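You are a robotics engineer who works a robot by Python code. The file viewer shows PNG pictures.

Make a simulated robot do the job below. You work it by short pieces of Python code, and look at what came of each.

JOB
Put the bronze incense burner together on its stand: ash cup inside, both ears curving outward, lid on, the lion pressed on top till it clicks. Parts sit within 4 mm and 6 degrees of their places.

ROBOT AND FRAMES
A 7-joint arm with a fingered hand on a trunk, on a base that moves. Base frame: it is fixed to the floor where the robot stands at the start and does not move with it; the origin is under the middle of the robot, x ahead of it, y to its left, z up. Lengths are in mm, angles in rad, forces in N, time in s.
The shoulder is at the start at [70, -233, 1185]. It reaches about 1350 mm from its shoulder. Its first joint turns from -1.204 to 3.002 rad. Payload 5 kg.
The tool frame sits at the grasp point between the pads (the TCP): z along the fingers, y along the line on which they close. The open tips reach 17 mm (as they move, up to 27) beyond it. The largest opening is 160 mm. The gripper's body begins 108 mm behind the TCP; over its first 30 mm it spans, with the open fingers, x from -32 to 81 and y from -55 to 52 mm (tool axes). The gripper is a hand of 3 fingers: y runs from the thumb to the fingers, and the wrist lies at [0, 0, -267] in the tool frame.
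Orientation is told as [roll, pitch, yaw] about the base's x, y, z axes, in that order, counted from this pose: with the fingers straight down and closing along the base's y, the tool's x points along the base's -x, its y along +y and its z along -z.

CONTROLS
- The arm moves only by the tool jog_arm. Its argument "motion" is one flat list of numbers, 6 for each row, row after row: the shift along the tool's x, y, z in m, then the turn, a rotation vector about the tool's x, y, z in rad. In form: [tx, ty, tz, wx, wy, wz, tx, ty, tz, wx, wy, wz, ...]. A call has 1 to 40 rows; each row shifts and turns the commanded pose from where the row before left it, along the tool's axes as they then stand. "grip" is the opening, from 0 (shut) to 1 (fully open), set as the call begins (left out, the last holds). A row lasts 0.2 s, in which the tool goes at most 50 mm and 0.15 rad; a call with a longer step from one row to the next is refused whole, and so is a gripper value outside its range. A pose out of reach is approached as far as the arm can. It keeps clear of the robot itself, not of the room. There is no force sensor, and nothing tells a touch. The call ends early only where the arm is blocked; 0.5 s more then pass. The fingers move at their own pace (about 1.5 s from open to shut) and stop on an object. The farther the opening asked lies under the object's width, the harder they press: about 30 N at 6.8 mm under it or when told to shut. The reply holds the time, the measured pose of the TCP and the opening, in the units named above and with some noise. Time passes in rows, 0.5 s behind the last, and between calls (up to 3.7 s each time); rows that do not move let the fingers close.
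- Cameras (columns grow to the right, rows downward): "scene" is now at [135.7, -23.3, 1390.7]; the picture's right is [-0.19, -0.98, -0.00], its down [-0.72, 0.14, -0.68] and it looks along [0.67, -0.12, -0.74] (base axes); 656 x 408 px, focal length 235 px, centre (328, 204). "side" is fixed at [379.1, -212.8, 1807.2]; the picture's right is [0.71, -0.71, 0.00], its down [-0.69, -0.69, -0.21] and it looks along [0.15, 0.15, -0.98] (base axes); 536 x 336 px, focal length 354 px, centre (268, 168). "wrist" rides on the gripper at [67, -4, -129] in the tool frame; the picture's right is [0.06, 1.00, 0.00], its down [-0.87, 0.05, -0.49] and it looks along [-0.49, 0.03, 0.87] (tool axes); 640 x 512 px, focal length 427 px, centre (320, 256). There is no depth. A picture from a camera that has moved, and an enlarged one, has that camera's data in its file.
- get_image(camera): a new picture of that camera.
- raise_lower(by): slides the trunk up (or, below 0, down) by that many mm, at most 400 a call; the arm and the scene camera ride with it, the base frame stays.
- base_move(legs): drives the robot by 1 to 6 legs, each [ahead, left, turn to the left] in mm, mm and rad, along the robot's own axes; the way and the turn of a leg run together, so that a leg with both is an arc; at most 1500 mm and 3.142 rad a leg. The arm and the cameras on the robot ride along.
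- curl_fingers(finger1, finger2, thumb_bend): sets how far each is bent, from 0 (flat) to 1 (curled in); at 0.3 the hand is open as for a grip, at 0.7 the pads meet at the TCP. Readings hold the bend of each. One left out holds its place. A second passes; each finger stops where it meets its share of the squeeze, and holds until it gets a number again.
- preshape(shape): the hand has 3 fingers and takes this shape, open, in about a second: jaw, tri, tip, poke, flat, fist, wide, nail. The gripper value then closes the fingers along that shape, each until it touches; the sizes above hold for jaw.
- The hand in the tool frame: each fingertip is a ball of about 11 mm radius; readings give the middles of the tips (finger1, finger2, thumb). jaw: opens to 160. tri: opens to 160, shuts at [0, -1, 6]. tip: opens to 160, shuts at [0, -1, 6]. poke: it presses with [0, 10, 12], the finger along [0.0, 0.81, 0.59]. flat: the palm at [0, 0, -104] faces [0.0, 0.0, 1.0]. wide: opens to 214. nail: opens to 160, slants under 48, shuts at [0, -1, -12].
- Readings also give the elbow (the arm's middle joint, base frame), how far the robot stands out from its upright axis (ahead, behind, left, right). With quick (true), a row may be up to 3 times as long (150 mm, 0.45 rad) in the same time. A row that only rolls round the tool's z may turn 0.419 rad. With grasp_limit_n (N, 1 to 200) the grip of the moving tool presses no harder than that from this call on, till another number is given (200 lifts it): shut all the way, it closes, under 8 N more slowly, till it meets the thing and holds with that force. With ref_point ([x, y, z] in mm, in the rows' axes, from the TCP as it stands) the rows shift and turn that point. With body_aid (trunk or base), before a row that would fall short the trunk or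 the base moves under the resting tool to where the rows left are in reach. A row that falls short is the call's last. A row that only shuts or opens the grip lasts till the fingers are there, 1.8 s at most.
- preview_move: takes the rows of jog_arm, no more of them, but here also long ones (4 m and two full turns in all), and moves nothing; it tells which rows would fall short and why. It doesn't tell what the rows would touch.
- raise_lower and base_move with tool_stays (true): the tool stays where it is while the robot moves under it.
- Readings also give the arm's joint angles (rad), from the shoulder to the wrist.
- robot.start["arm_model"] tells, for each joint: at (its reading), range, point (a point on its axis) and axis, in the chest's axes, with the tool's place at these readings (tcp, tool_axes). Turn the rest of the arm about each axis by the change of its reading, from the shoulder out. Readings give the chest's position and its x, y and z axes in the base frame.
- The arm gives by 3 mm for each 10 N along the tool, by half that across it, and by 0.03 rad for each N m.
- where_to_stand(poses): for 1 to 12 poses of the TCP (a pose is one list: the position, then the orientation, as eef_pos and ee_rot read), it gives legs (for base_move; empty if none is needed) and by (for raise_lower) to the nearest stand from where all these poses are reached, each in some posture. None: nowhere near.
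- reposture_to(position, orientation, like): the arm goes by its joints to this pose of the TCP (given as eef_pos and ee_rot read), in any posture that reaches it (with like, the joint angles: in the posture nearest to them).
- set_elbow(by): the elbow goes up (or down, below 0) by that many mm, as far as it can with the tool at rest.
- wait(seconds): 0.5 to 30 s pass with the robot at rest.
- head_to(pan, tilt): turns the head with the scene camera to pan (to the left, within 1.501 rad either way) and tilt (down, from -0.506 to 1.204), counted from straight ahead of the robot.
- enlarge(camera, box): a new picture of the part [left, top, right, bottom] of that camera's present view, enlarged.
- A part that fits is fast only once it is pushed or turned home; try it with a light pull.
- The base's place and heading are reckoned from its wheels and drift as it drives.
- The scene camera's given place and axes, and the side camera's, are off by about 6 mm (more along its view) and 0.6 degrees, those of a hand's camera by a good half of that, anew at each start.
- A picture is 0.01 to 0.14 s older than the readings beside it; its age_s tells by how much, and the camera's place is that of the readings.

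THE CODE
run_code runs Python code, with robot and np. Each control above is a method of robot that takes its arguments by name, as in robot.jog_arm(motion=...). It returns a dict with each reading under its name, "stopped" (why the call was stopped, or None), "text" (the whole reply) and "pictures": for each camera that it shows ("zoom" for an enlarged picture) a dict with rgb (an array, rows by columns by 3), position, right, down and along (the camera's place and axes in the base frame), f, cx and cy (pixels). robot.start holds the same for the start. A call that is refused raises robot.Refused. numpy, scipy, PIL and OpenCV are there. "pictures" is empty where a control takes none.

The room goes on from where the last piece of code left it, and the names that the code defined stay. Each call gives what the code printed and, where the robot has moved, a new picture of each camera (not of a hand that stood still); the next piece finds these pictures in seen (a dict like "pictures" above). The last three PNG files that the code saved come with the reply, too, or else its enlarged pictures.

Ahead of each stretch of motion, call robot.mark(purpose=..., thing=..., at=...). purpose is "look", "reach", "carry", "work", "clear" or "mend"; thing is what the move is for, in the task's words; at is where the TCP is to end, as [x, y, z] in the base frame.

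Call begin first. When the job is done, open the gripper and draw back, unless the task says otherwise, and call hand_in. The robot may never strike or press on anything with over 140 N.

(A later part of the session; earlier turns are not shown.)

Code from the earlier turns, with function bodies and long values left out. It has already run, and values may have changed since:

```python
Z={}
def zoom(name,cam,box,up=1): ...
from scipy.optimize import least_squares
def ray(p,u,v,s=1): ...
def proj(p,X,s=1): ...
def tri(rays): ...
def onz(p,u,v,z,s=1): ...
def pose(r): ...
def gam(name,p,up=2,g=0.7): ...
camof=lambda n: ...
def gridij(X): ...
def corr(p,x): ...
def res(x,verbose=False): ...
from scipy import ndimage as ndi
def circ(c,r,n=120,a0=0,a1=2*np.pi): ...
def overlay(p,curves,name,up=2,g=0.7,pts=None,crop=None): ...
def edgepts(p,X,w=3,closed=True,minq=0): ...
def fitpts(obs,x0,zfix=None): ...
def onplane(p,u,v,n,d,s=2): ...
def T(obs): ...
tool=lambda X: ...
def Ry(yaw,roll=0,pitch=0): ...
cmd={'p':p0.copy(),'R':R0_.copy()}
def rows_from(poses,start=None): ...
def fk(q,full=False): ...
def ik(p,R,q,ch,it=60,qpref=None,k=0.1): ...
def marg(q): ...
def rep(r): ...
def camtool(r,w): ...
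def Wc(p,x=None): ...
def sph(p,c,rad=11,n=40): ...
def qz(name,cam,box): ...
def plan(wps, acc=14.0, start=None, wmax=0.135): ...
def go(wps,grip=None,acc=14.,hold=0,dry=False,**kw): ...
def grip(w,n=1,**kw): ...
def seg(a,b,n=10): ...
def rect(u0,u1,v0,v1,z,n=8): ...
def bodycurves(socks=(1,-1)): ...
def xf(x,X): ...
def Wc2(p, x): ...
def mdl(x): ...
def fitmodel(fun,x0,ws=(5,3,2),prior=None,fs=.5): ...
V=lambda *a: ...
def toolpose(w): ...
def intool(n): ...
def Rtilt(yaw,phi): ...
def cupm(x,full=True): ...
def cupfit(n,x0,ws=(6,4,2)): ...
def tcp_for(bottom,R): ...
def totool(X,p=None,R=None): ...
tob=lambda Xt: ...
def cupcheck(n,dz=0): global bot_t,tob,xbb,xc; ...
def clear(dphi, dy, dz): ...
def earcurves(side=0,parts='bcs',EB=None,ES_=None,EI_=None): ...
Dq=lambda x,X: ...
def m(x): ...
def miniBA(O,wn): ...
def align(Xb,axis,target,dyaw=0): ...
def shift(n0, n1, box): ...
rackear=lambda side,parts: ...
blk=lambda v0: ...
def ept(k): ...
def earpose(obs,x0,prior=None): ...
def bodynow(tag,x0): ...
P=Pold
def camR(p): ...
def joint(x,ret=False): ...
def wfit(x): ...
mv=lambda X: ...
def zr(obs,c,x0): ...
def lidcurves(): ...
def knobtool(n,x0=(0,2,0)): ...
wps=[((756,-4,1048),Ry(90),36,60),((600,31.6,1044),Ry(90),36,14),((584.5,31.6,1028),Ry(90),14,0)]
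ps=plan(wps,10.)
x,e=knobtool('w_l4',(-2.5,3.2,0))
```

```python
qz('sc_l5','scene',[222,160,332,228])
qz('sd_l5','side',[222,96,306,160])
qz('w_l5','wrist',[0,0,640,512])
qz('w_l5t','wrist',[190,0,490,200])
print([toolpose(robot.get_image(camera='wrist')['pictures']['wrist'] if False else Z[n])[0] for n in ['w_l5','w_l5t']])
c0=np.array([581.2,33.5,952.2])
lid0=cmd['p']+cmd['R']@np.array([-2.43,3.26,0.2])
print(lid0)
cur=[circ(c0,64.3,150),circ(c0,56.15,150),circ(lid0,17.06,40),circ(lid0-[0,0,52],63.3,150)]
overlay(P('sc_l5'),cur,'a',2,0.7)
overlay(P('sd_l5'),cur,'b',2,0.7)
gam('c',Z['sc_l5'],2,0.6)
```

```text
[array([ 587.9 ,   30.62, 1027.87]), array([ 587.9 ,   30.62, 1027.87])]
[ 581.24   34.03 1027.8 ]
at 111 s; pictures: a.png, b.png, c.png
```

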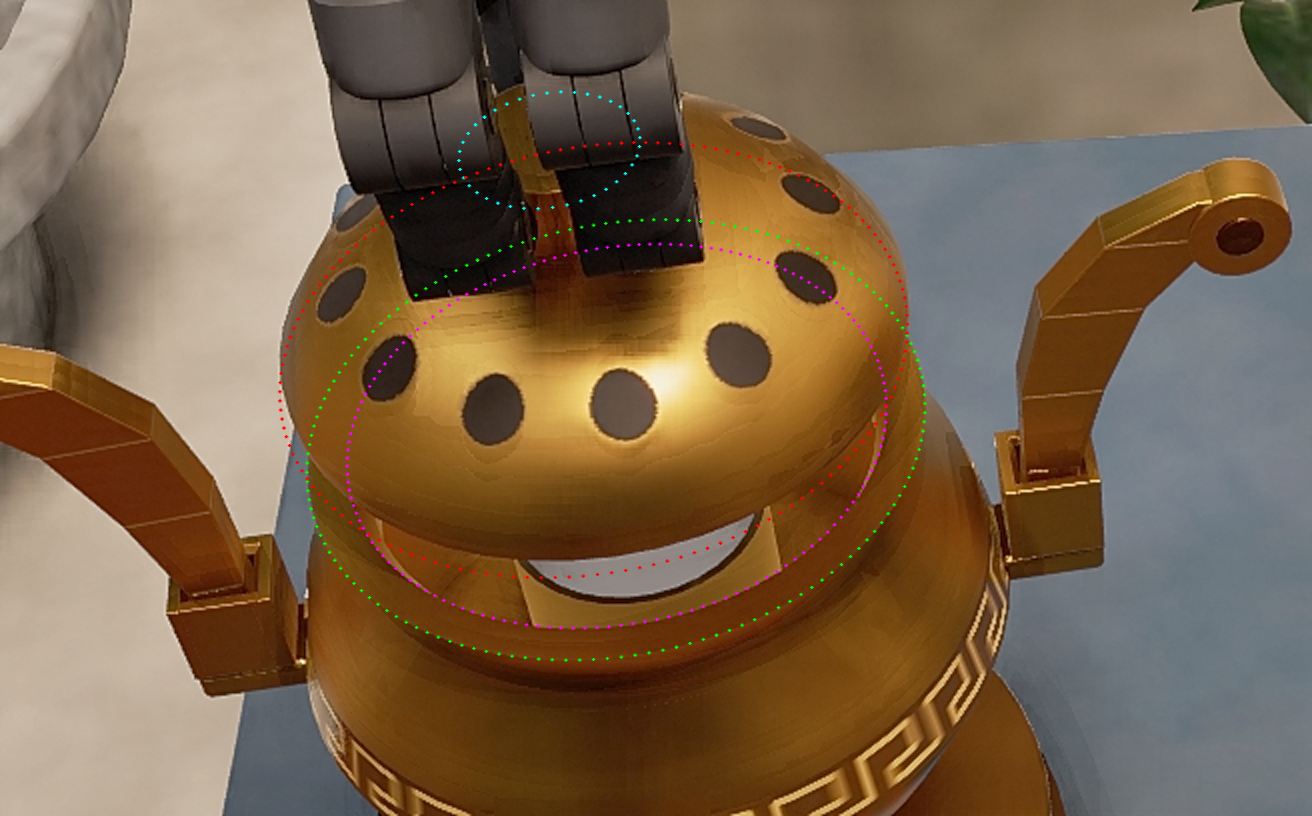

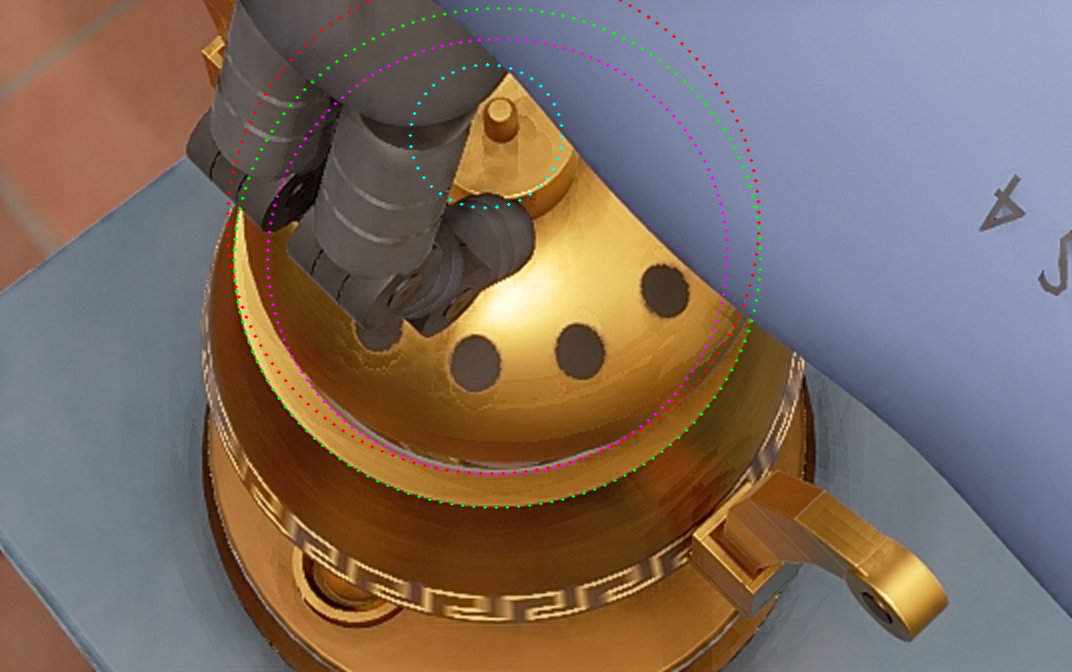

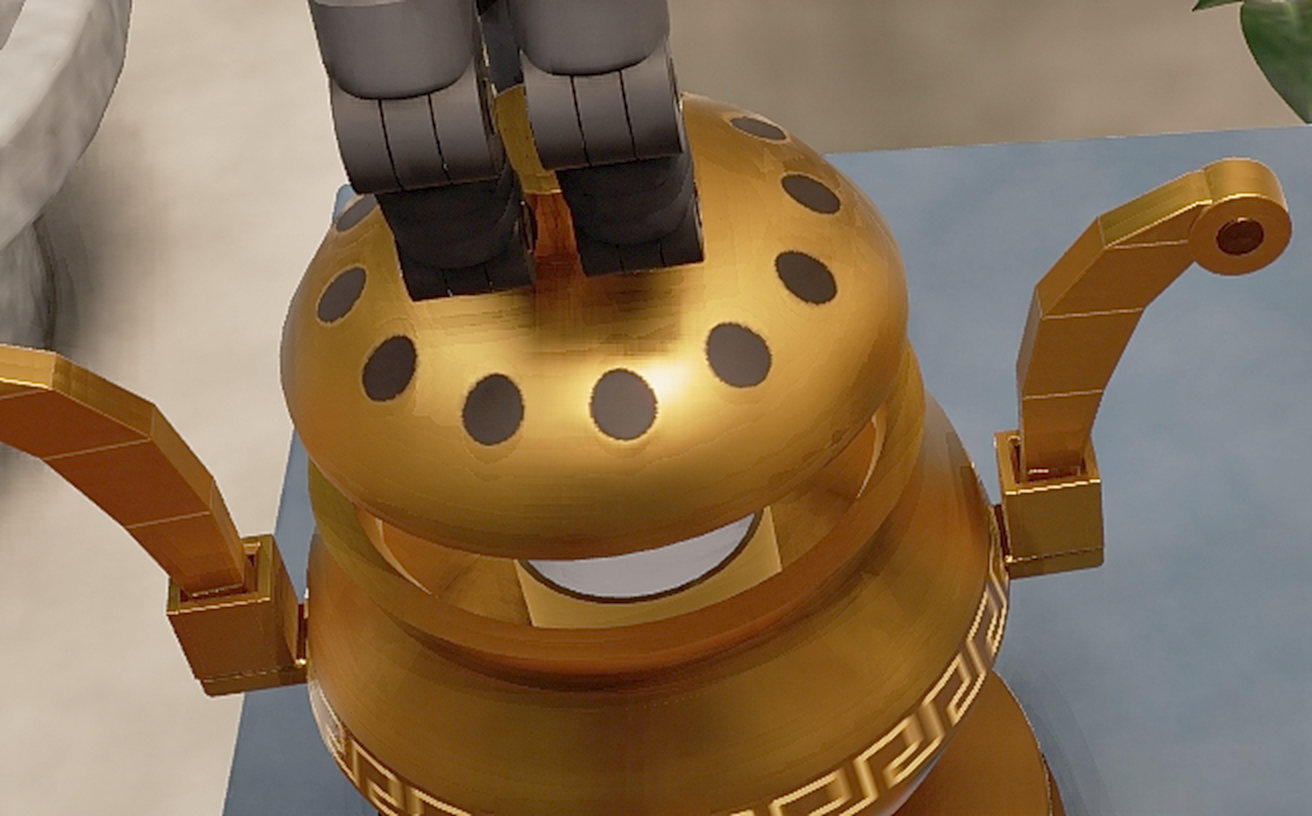

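```python
def holes(n,seeds,s=2):
    im=Z[n]['rgb'].astype(float);out=[]
    from scipy import ndimage as ndi
    # holes: grey-brown, low saturation against gold
    for (u,v) in seeds:
        u/=s;v/=s
        c=im[int(v)-1:int(v)+2,int(u)-1:int(u)+2].reshape(-1,3).mean(0)
        d=np.linalg.norm(ndi.gaussian_filter(im,(.5,.5,0))-c,axis=2)
        # ring level
        best=None
        for th in (22,):
            lab,_=ndi.label(d<th);m=ndi.binary_fill_holes(lab==lab[int(v),int(u)])
            yy,xx=np.nonzero(m);best=(xx.mean()+.5,yy.mean()+.5,len(xx))
        out.append(best)
    return np.array(out)
hs_sc=holes('sc_l5',[(341,294),(389,367),(493,408),(623,404),(738,355),(805,277),(810,192),(758,127)])
hs_sd=holes('sd_l5',[(476,363),(580,351),(664,290)])
hs_w=holes('w_l5',[(213,156),(252,105),(316,83),(384,97),(429,142)],1)
hs_w0=holes('w_l0',[(240,221),(220,178),(224,125),(257,81),(311,61),(369,73),(409,111),(421,162),(371,245),(326,258),(280,251)],1)
print(hs_sc,hs_sd,hs_w,hs_w0,sep='\n')
# ring geometry from w_l0 (lid on the table, level)
c=intool('w_l0');k0,_=knobtool('w_l0',(-1.5,1,34));print(k0)
Rt=Ry(90)
cw=dict(c);cw['position']=Rt@c['position']
for k in('right','down','along'):cw[k]=Rt@c[k]
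k0w=Rt@k0
pts=[]
for u,v,_ in hs_w0:
    o,d=ray(cw,u,v,1);pts.append((o,d))
def f(x):
    out=[]
    for (o,d) in pts:
        t=(k0w[2]-x[1]-o[2])/d[2];X=o+t*d-k0w;out.append(np.hypot(X[0]-x[2],X[1]-x[3])-x[0])
    return np.r_[out,x[2]*.5,x[3]*.5]
s=least_squares(f,[48,30,0,0]);print(s.x,s.fun.round(2))
for (o,d) in pts:
    t=(k0w[2]-s.x[1]-o[2])/d[2];X=o+t*d-k0w;print(np.degrees(np.arctan2(X[1],X[0])).round(1),end=' ')
```

```text
[[170.9  147.53 392.  ]
 [194.84 184.45 621.  ]
 [246.52 205.15 773.  ]
 [311.6  202.75 790.  ]
 [369.19 177.68 736.  ]
 [403.2  138.71 520.  ]
 [405.88  97.02 342.  ]
 [379.48  64.42 170.  ]]
[[237.81 182.35 508.  ]
 [290.05 176.12 489.  ]
 [332.81 145.45 452.  ]]
[[213.23 156.03 590.  ]
 [252.3  105.73 841.  ]
 [316.7   82.78 911.  ]
 [384.06  97.27 820.  ]
 [429.22 142.78 627.  ]]
[[  241.55   222.45   241.  ]
 [  220.3    178.48   317.  ]
 [  224.42   126.12   434.  ]
 [  257.2     81.75   572.  ]
 [  311.25    60.98   606.  ]
 [  369.29    73.04   579.  ]
 [  409.05   112.29   480.  ]
 [  539.81   230.02 13345.  ]
 [  371.87   244.59   186.  ]
 [  326.73   258.3    160.  ]
 [  279.69   250.52   173.  ]]
[ 1.57  0.95 33.54]
[  14.54 -114.56   -1.82  -44.13] [  0.54   2.19   2.9    2.57   1.24  -0.96  -3.71   9.18  -7.32  -4.77  -1.86  -0.91 -22.06]
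-72.4 -71.7 -74.6 -79.5 -85.4 -91.5 -96.7 -121.9 -96.4 -87.6 -77.9
at 111 s; pictures: none, as the robot has not moved
```

```python
good=[1,2,3,4,5,6,8,9,10]
pts=[ray(cw,u,v,1) for u,v,_ in hs_w0[good]]
s=least_squares(f,[48,30,0,0]);print(s.x,s.fun.round(2))
for (o,d) in pts:
    t=(k0w[2]-s.x[1]-o[2])/d[2];X=o+t*d-k0w;print(np.degrees(np.arctan2(X[1],X[0])).round(1),end=' ')
HR,HD=s.x[:2]
def ring(x):
    a=np.radians(np.arange(12)*30.)
    return xf(x,np.c_[HR*np.cos(a),HR*np.sin(a),np.full(12,-HD)])
def lidfit(obs,x0):
    x=np.array(x0,float)
    for it in range(2):
        idx=[np.argmin(np.linalg.norm(proj(p,ring(x))[None]-h[:,None,:2],axis=2),1) for p,h,w in obs]
        s=least_squares(lambda x:np.concatenate([((proj(p,ring(x))[i]-h[:,:2])*w).ravel() for (p,h,w),i in zip(obs,idx)]),x)
        x=s.x
    return x,np.abs(s.fun).mean()
```

```text
[47.03 29.95 -0.1  -0.01] [ 0.    0.01  0.   -0.03  0.01  0.02  0.03 -0.03 -0.   -0.05 -0.  ]
7.9 -22.5 -52.4 -82.3 -112.7 -142.5 127.9 97.9 67.4
at 111 s; pictures: none, as the robot has not moved
```

```python
x0=[584.5,33,1027.5,7.7,0,0]
print('sc+sd',lidfit([(P('sc_l5'),hs_sc,1),(P('sd_l5'),hs_sd,1)],x0))
print('sc',lidfit([(P('sc_l5'),hs_sc,1)],x0))
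print('w',lidfit([(P('w_l5'),hs_w,1)],x0))
print('all',lidfit([(P('sc_l5'),hs_sc,1),(P('sd_l5'),hs_sd,1),(P('w_l5'),hs_w,.5)],x0))
# rim in the scene picture, for a same-picture comparison
xr,e=fitmodel(lambda x:[(P('sc_l5'),circ([x[0],x[1],952.2],64.3,80,np.radians(130),np.radians(250))),(P('sc_l5'),circ([x[0],x[1],952.2],56.15,80,np.radians(140),np.radians(240))),(P('sd_l5'),circ([x[0],x[1],952.2],64.3,80,np.radians(150),np.radians(280)))],c0[:2],ws=(3,2));print(xr,e)
cw5=P('w_l5')
xr2,e=fitmodel(lambda x:[(cw5,circ([x[0],x[1],952.2],64.3,60,np.radians(205),np.radians(265)))],c0[:2],ws=(4,2));print(xr2,e)
overlay(P('w_l5t'),[circ(c0,64.3,150),circ(c0,56.15,150)],'a',2,0.7)
```

```text
sc+sd (array([ 585.28,   32.94, 1029.29,    7.12,    0.06,   -0.62]), np.float64(0.2480599073421782))
sc (array([ 586.19,   32.97, 1028.43,    7.08,    0.1 ,   -0.74]), np.float64(0.1440497043622324))
w (array([ 584.23,   32.8 , 1028.08,    6.95,   -0.28,   -0.59]), np.float64(0.056699319655761825))
all (array([ 584.9 ,   32.85, 1029.68,    7.05,   -0.08,   -0.36]), np.float64(0.477675617412068))
[581.15  33.51] 0.2116765372448952
[579.74  35.12] 0.3875755858821127
at 111 s; pictures: a.png
```

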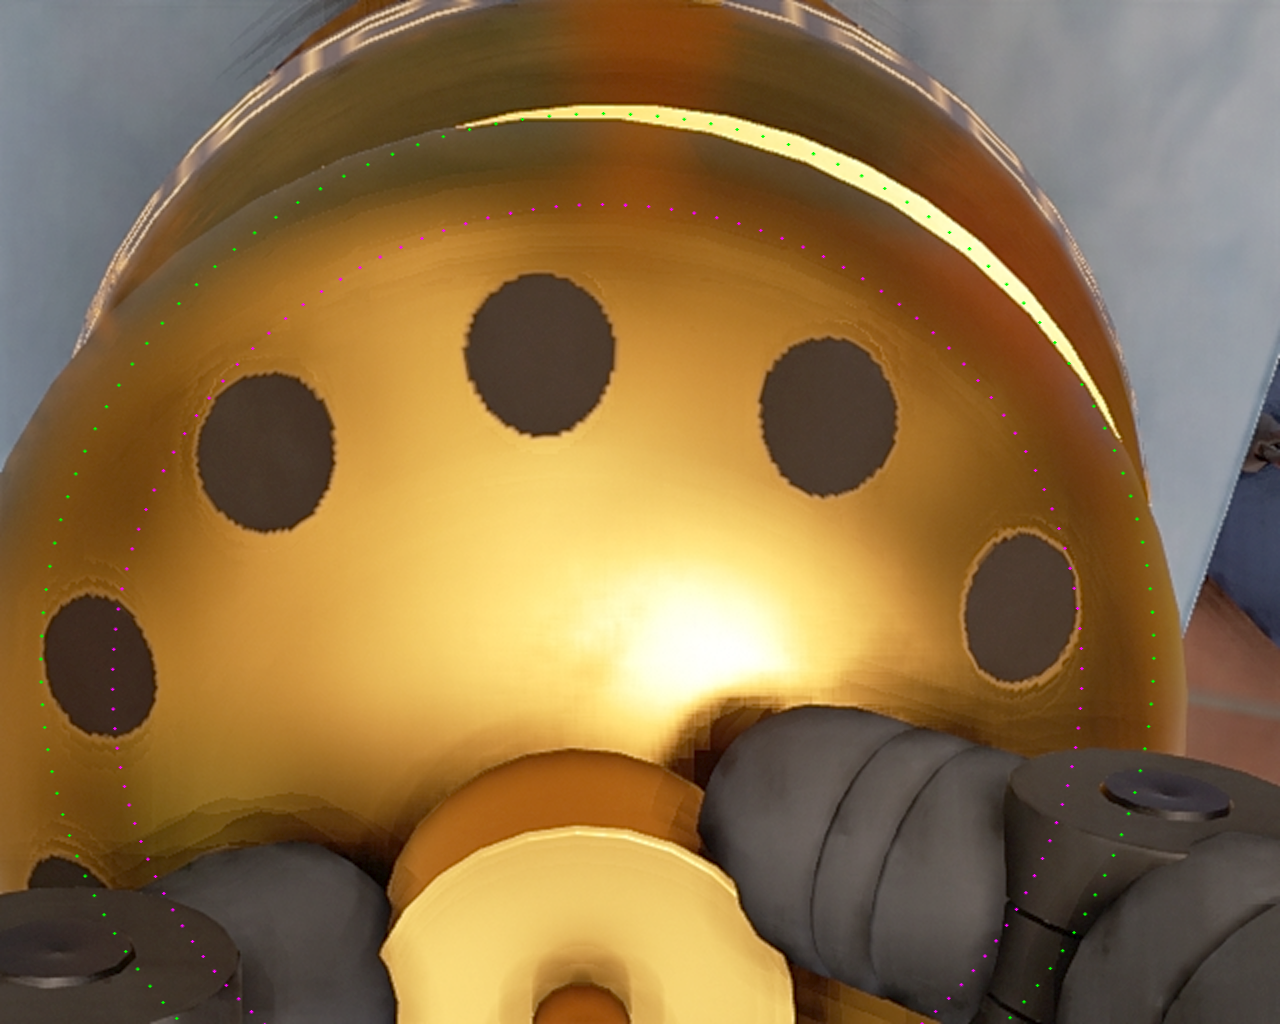

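```python
r=go([((580.8,32.2,1017.5),Ry(90),7,0)],acc=6)
def lidnow(tag,x0):
    qz('sc_'+tag,'scene',[222,160,332,228]);qz('sd_'+tag,'side',[222,96,306,160])
    obs=[]
    for n,angs in(('sc_'+tag,(97,127,157,187,217,247,277)),('sd_'+tag,(217,247,277))):
        p=P(n);X=ring(np.array(x0,float));a=(np.arange(12)*30+x0[3])%360
        idx=[np.argmin(np.abs(a-t)) for t in angs]
        uv=proj(p,X[idx]);im=Z[n]['rgb'].astype(float)
        sm=ndi.gaussian_filter(im,(.5,.5,0))
        sat=(sm[...,0]-sm[...,2])/(sm[...,0]+1)
        m=(sat<0.42)&(sm[...,0]<120);m=ndi.binary_opening(m,iterations=2)
        lab,k=ndi.label(m);cs=[]
        for j in range(1,k+1):
            yy,xx=np.nonzero(lab==j)
            if 200<len(xx)<1100: cs.append((xx.mean()+.5,yy.mean()+.5,len(xx)))
        cs=np.array(cs);H=[]
        for q in uv:
            if len(cs)==0: break
            d=np.linalg.norm(cs[:,:2]-q,axis=1)
            if d.min()<20:H.append(cs[d.argmin()])
        if H:
            H=holes(n,[h[:2] for h in H],1);H=H[(H[:,2]>200)&(H[:,2]<1200)];obs.append((p,H,1))
        print(n,len(H),'holes')
    x,e=lidfit(obs,x0);print('lid',x,e,'bottom centre',xf(x,np.array([[0,0,-56.]]))[0])
    return x
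xl=lidnow('l6',[581.5,33.5,1018.5,7.1,0,-.5])
qz('w_l6','wrist',[0,0,640,512]);print(toolpose(Z['w_l6'])[0],knobtool('w_l6',(-2.5,3.2,0)))
cur=[circ(c0,64.3,150),circ(c0,56.15,150),ring(xl)]
overlay(P('sc_l6'),cur,'a',2,0.7);overlay(P('sd_l6'),cur,'b',2,0.7)
```

```text
3 rows; cmd [ 580.8   32.2 1017.5]
stopped None | pos [582.9, 31.3, 1016.7] rot [ 0.06 -0.06 90.24] w 23.4 q [2.241, 0.319, -1.918, 2.115, -1.134, 0.475, 0.218] chest [4.8, -2.8, 1185.1] t 112.0
   tips [[15.0, 20.8, 5.7], [-15.9, 22.2, 6.0], [0.1, -23.2, 4.0]] bend [0.65, 0.65, 0.64]
sc_l6 1 holes
sd_l6 0 holes
lid [ 581.1    33.5  1018.11    7.05    0.04   -0.61] 2.7542635905319912e-06 bottom centre [581.7   33.55 962.11]
[ 581.85   30.42 1018.92] (array([-2.43,  3.23,  0.2 ]), np.float64(0.1583400998528751))
at 112 s; pictures: scene, wrist, side, a.png, b.png
```

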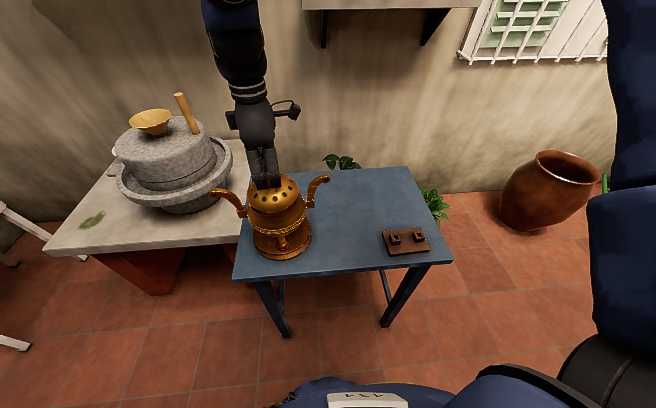

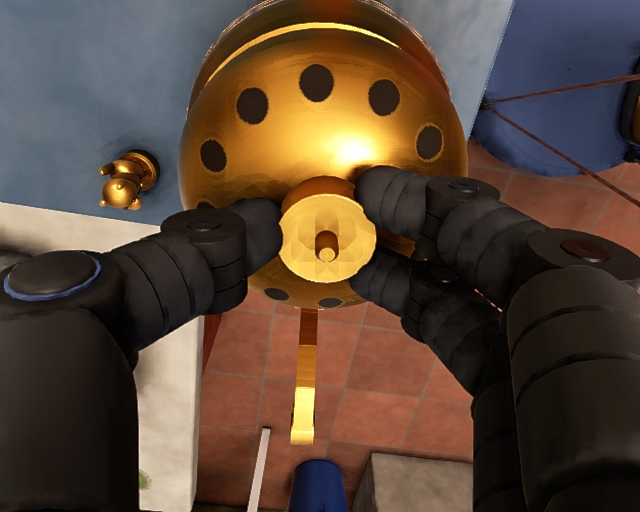

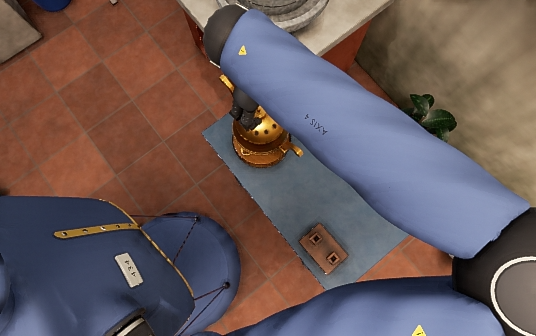

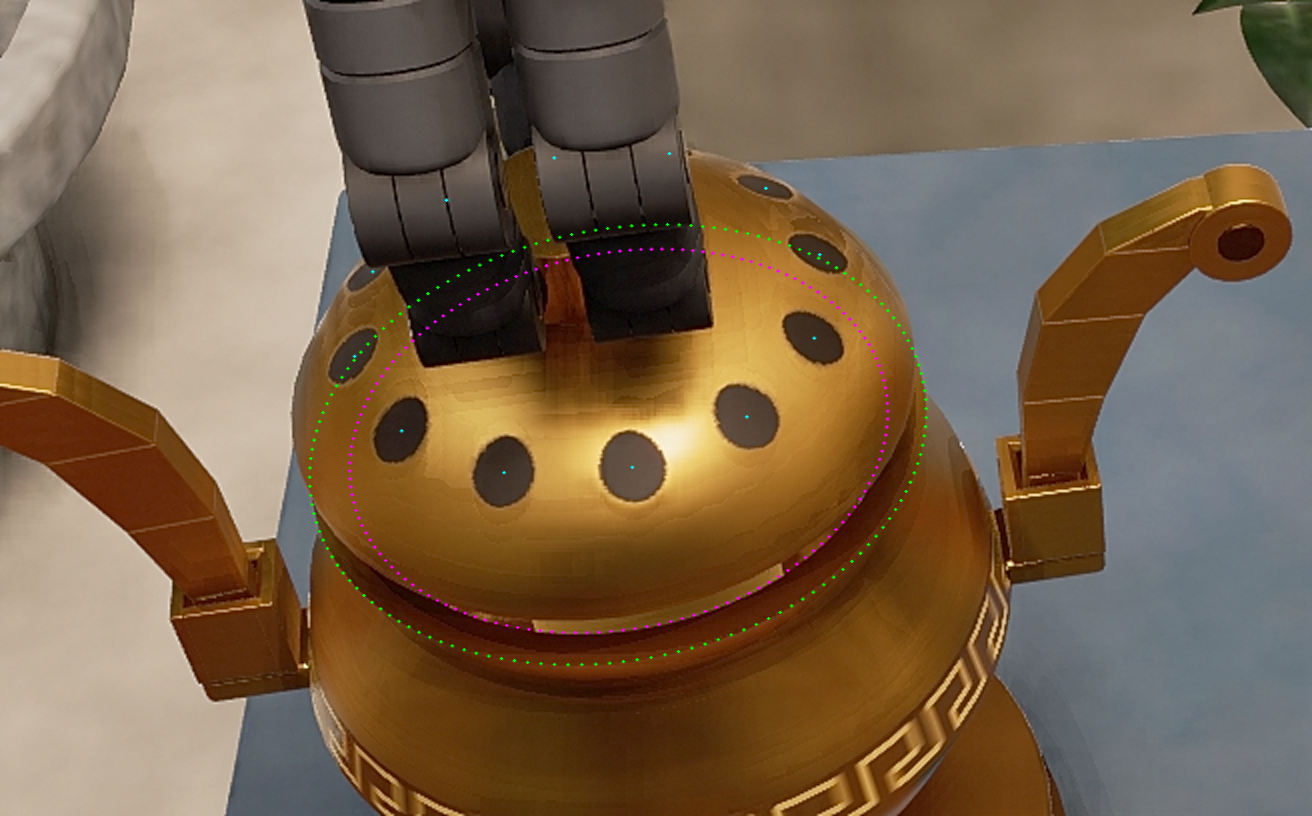

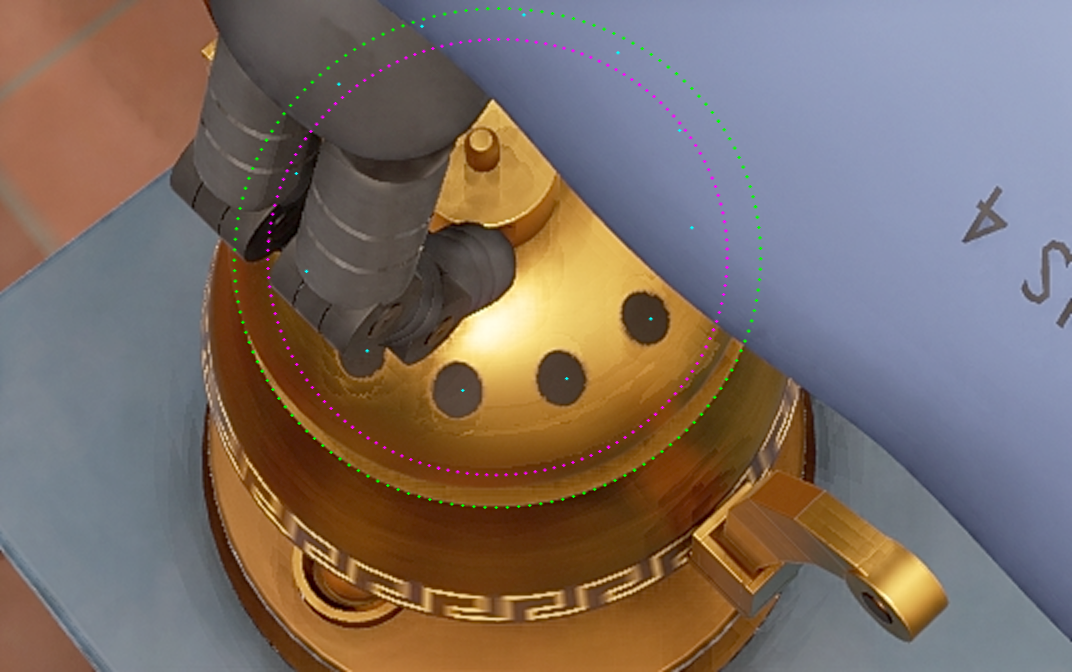

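```python
h1=holes('sc_l6',[(353,356),(401,429),(503,470),(632,466),(746,416),(813,337),(817,252),(765,187)])
h2=holes('sd_l6',[(457,389),(561,377),(645,317)])
print(h1[:,2],h2[:,2])
xl,e=lidfit([(P('sc_l6'),h1,1),(P('sd_l6'),h2,1)],xl);print(xl,e,xf(xl,np.array([[0,0,-56.]])))
cw6=P('w_l6')
xr2,e=fitmodel(lambda x:[(cw6,circ([x[0],x[1],952.2],64.3,60,np.radians(232),np.radians(320)))],[579,33.5],ws=(4,2));print(xr2,e)
print(lidfit([(cw6,holes('w_l6',[(213,156),(252,105),(316,83),(384,97),(429,142)],1),1)],xl))
overlay(cw6,[circ([xr2[0],xr2[1],952.2],64.3,150)],'a',2,0.7,crop=(300,0,1000,400))
```

```text
[393. 615. 762. 770. 722. 520. 341. 176.] [492. 477. 446.]
[ 579.75   33.62 1019.55    7.15   -0.02   -0.69] 0.3725134616331383 [[580.43  33.6  963.56]]
[578.79  33.5 ] 0.5819810684817358
(array([ 578.22,   32.55, 1019.17,    6.99,   -0.25,   -0.49]), np.float64(0.056100527221749984))
at 112 s; pictures: a.png
```

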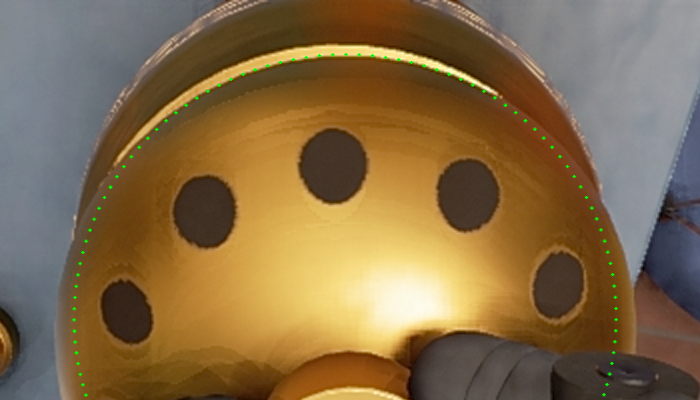

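```python
r=go([((581.2,32.2,1003.0),Ry(90),5,0)],acc=5)
qz('sc_l7','scene',[222,160,332,228]);qz('sd_l7','side',[222,96,306,160])
qz('w_l7','wrist',[0,0,640,512]);print(toolpose(Z['w_l7'])[0],knobtool('w_l7',(-2.5,3.2,0)))
xg=np.array([581,33.5,1005,7.1,0,-.3])
cur=[circ(c0,64.3,150),ring(xg)]
overlay(P('sc_l7'),cur,'a',2,0.7);overlay(P('sd_l7'),cur,'b',2,0.7)
```

```text
4 rows; cmd [ 581.2   32.2 1003. ]
stopped None | pos [581.1, 32.3, 1003.8] rot [ 0.11 -0.11 90.01] w 23.5 q [2.22, 0.316, -1.923, 2.121, -1.129, 0.45, 0.225] chest [5.1, -3.0, 1185.2] t 113.1
   tips [[15.0, 20.8, 5.7], [-15.9, 22.2, 6.0], [0.1, -23.2, 4.0]] bend [0.65, 0.65, 0.64]
[ 582.6    31.77 1004.35] (array([-2.38,  3.12,  0.1 ]), np.float64(0.1482963187707463))
at 113 s; pictures: scene, wrist, side, a.png, b.png
```

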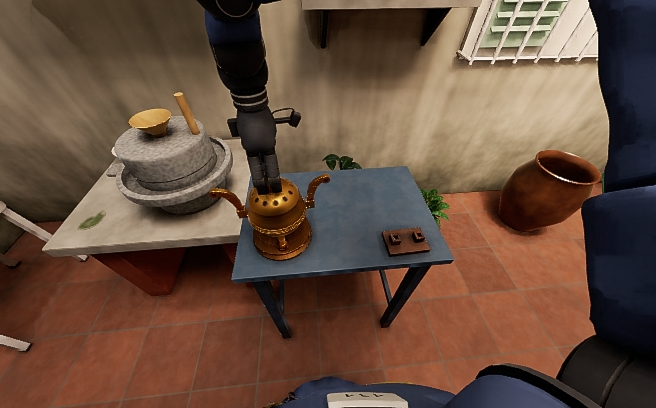

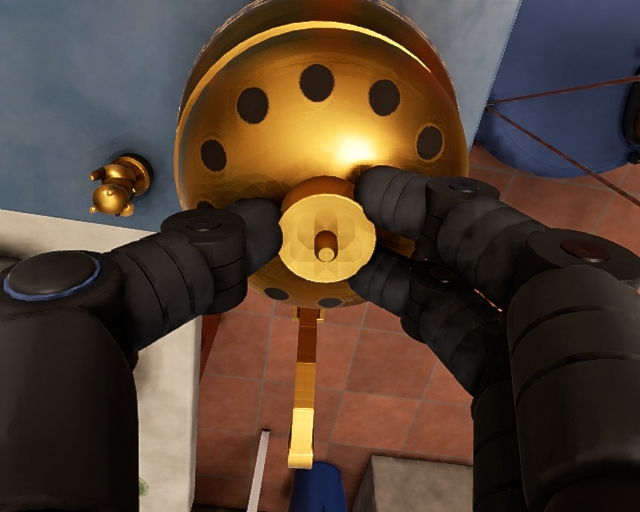

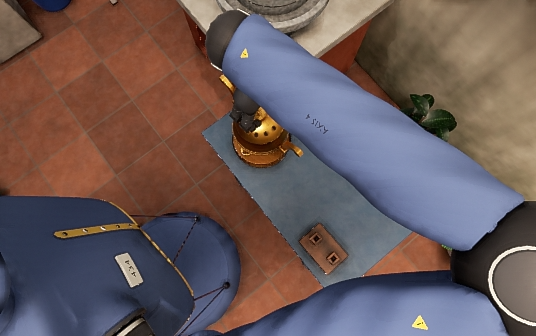

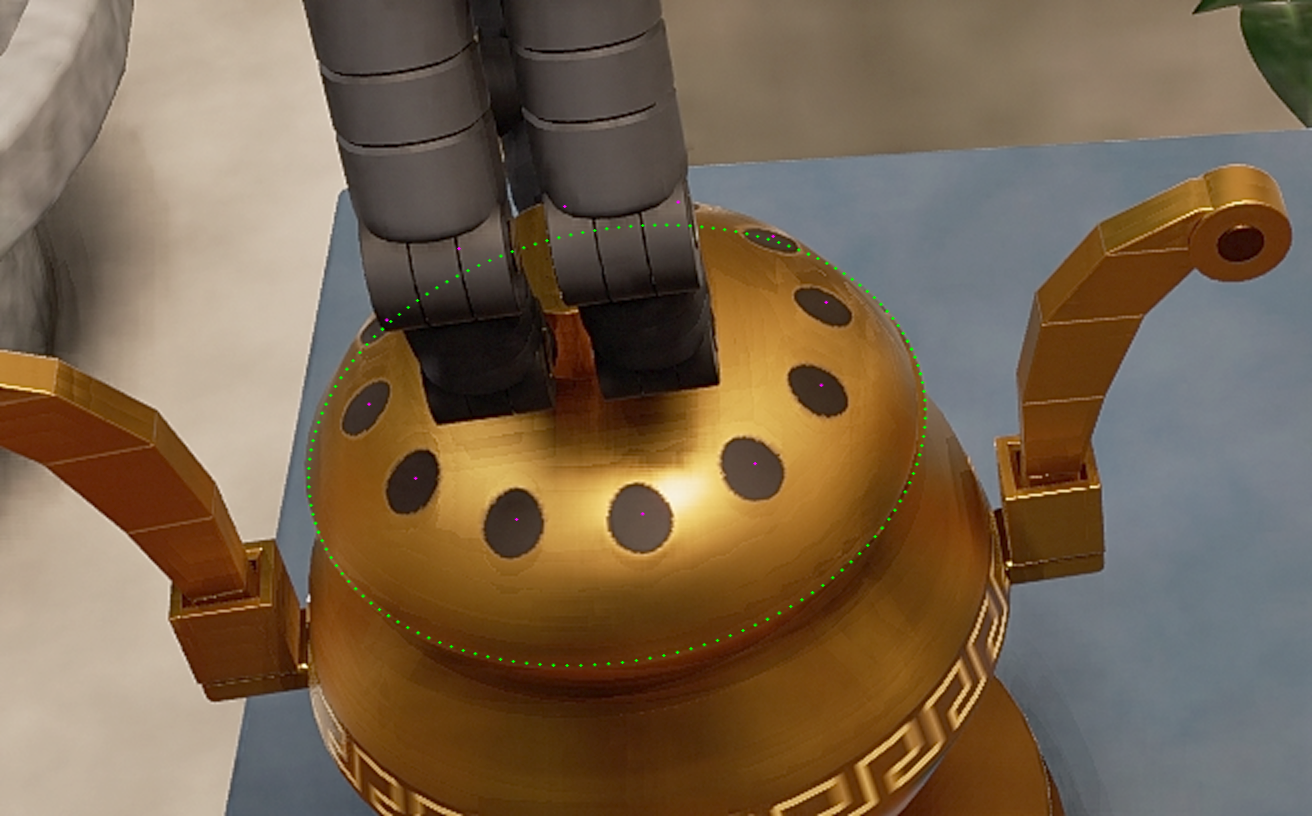

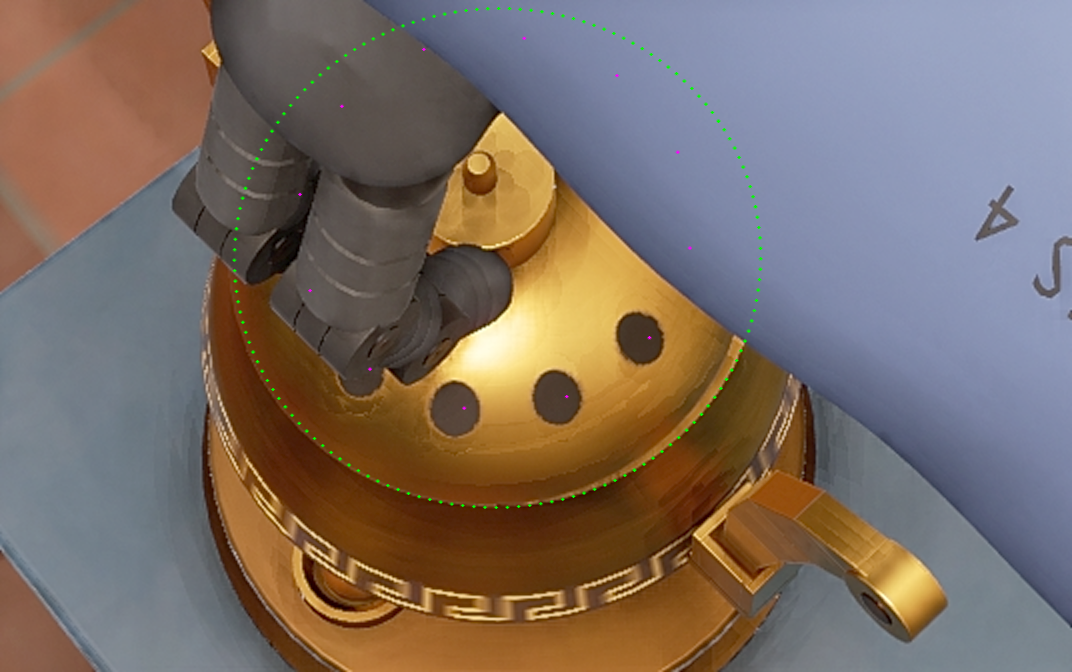

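```python
h1=holes('sc_l7',[(366,408),(412,481),(513,522),(640,517),(752,468),(818,390),(822,306),(771,240)])
h2=holes('sd_l7',[(455,408),(557,396),(639,337)])
print(h1[:,2],h2[:,2])
xl,e=lidfit([(P('sc_l7'),h1,1),(P('sd_l7'),h2,1)],xg);print(xl,e,xf(xl,np.array([[0,0,-52.]])))
print(lidfit([(P('sc_l7'),h1,1)],xg))
qz('w_l7t','wrist',[160,0,490,220]);cw7=P('w_l7t')
xr2,e=fitmodel(lambda x:[(cw7,circ([x[0],x[1],952.2],64.3,80,np.radians(240),np.radians(350)))],[581,32.5],ws=(6,3,2));print(xr2,e)
print(lidfit([(P('w_l7'),holes('w_l7',[(213,156),(252,105),(316,83),(384,97),(429,142)],1),1)],xl))
overlay(cw7,[circ([xr2[0],xr2[1],952.2],64.3,150)],'a',2,0.7)
gam('b',Z['sc_l7'],2,0.5)
```

```text
[382. 597. 738. 745. 696. 507. 336. 182.] [474. 467. 434.]
[ 579.03   34.13 1005.75    7.04    0.01   -0.28] 0.4188104177945572 [[579.28  34.13 953.75]]
(array([ 580.37,   34.08, 1004.35,    7.01,    0.14,   -0.5 ]), np.float64(0.10985432439360832))
[581.18  32.81] 0.19119916203707132
(array([ 579.13,   33.92, 1004.61,    6.86,   -0.27,   -0.02]), np.float64(0.06317944326806071))
at 113 s; pictures: a.png, b.png
```

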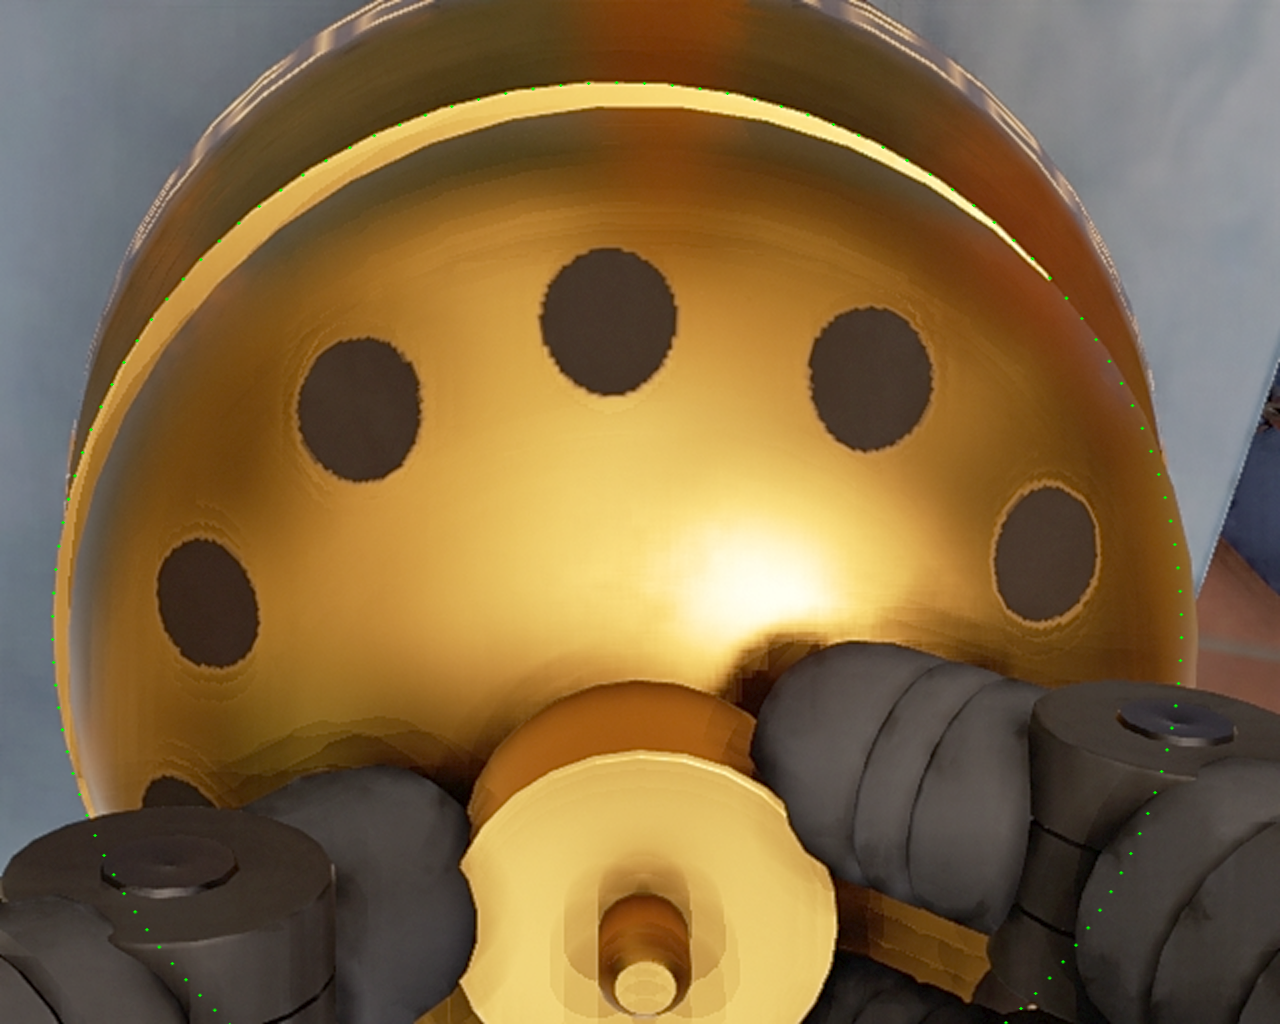

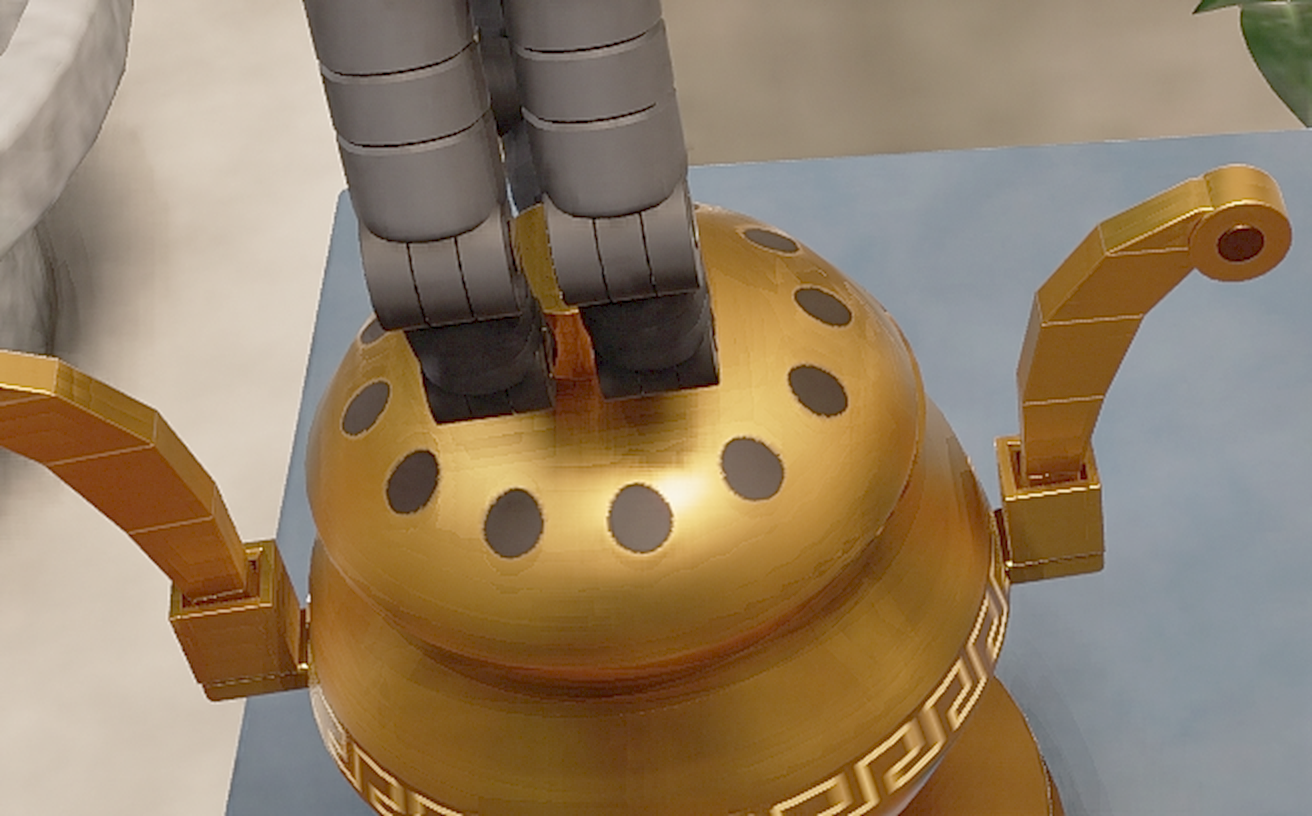

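```python
robot.mark(purpose='work',thing='lid',at=[583.2,31.4,1001.5])
r=go([((583.2,31.4,1003.0),Ry(90),2,1),((583.3,31.4,1001.0),Ry(90),2,0)],acc=3)
def lidmeas(tag,xg,side=True):
    qz('sc_'+tag,'scene',[222,160,332,228]);qz('sd_'+tag,'side',[222,96,306,160])
    X=ring(xg);a=(np.arange(12)*30+xg[3])%360
    def get(n,angs):
        idx=[np.argmin(np.abs(a-t)) for t in angs];H=holes(n,proj(P(n),X[idx]),1)
        return H[(H[:,2]>150)&(H[:,2]<1000)]
    h1=get('sc_'+tag,(97,127,157,187,217,247,277))
    print('scene only',len(h1),lidfit([(P('sc_'+tag),h1,1)],xg))
    if side:
        h2=get('sd_'+tag,(217,247,277))
        x,e=lidfit([(P('sc_'+tag),h1,1),(P('sd_'+tag),h2,1)],xg);print('both',len(h2),x,e);return x
xl=lidmeas('l8',np.array([580.3,33.8,1005,7,0,0]))
qz('w_l8','wrist',[0,0,640,512]);print(toolpose(Z['w_l8'])[0],knobtool('w_l8',(-2.5,3.2,0)))
qz('w_l8t','wrist',[160,0,490,220]);cw7=P('w_l8t')
xr2,e=fitmodel(lambda x:[(cw7,circ([x[0],x[1],952.2],64.3,80,np.radians(240),np.radians(350)))],[581,32.5],ws=(6,3,2));print('rim by wrist',xr2,e)
print('lid by wrist',lidfit([(P('w_l8'),holes('w_l8',[(213,156),(252,105),(316,83),(384,97),(429,142)],1),1)],xl))
overlay(cw7,[circ([xr2[0],xr2[1],952.2],64.3,150)],'a',2,0.7)
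```

```text
2 rows; cmd [ 583.3   31.4 1001. ]
stopped None | pos [582.8, 31.2, 1004.1] rot [ 0.23 -0.11 90.01] w 23.7 q [2.218, 0.316, -1.925, 2.119, -1.129, 0.452, 0.22] chest [4.7, -2.8, 1185.2] t 113.7
   tips [[15.0, 20.8, 5.7], [-15.9, 22.2, 6.0], [0.1, -23.2, 4.0]] bend [0.65, 0.65, 0.64]
scene only 7 (array([ 581.41,   33.47, 1003.79,    6.85,   -0.01,   -0.11]), np.float64(0.09437081782299726))
both 3 [ 579.92   33.45 1005.31    6.85   -0.15    0.05] 0.3494448540612581
[ 581.78   30.91 1004.32] (array([-2.49,  3.13,  0.16]), np.float64(0.18553036080261026))
rim by wrist [579.58  32.63] 0.1644658111785497
lid by wrist (array([ 578.37,   33.01, 1004.78,    6.71,   -0.21,    0.46]), np.float64(0.07493167515763162))
at 114 s; pictures: scene, wrist, side, a.png
```

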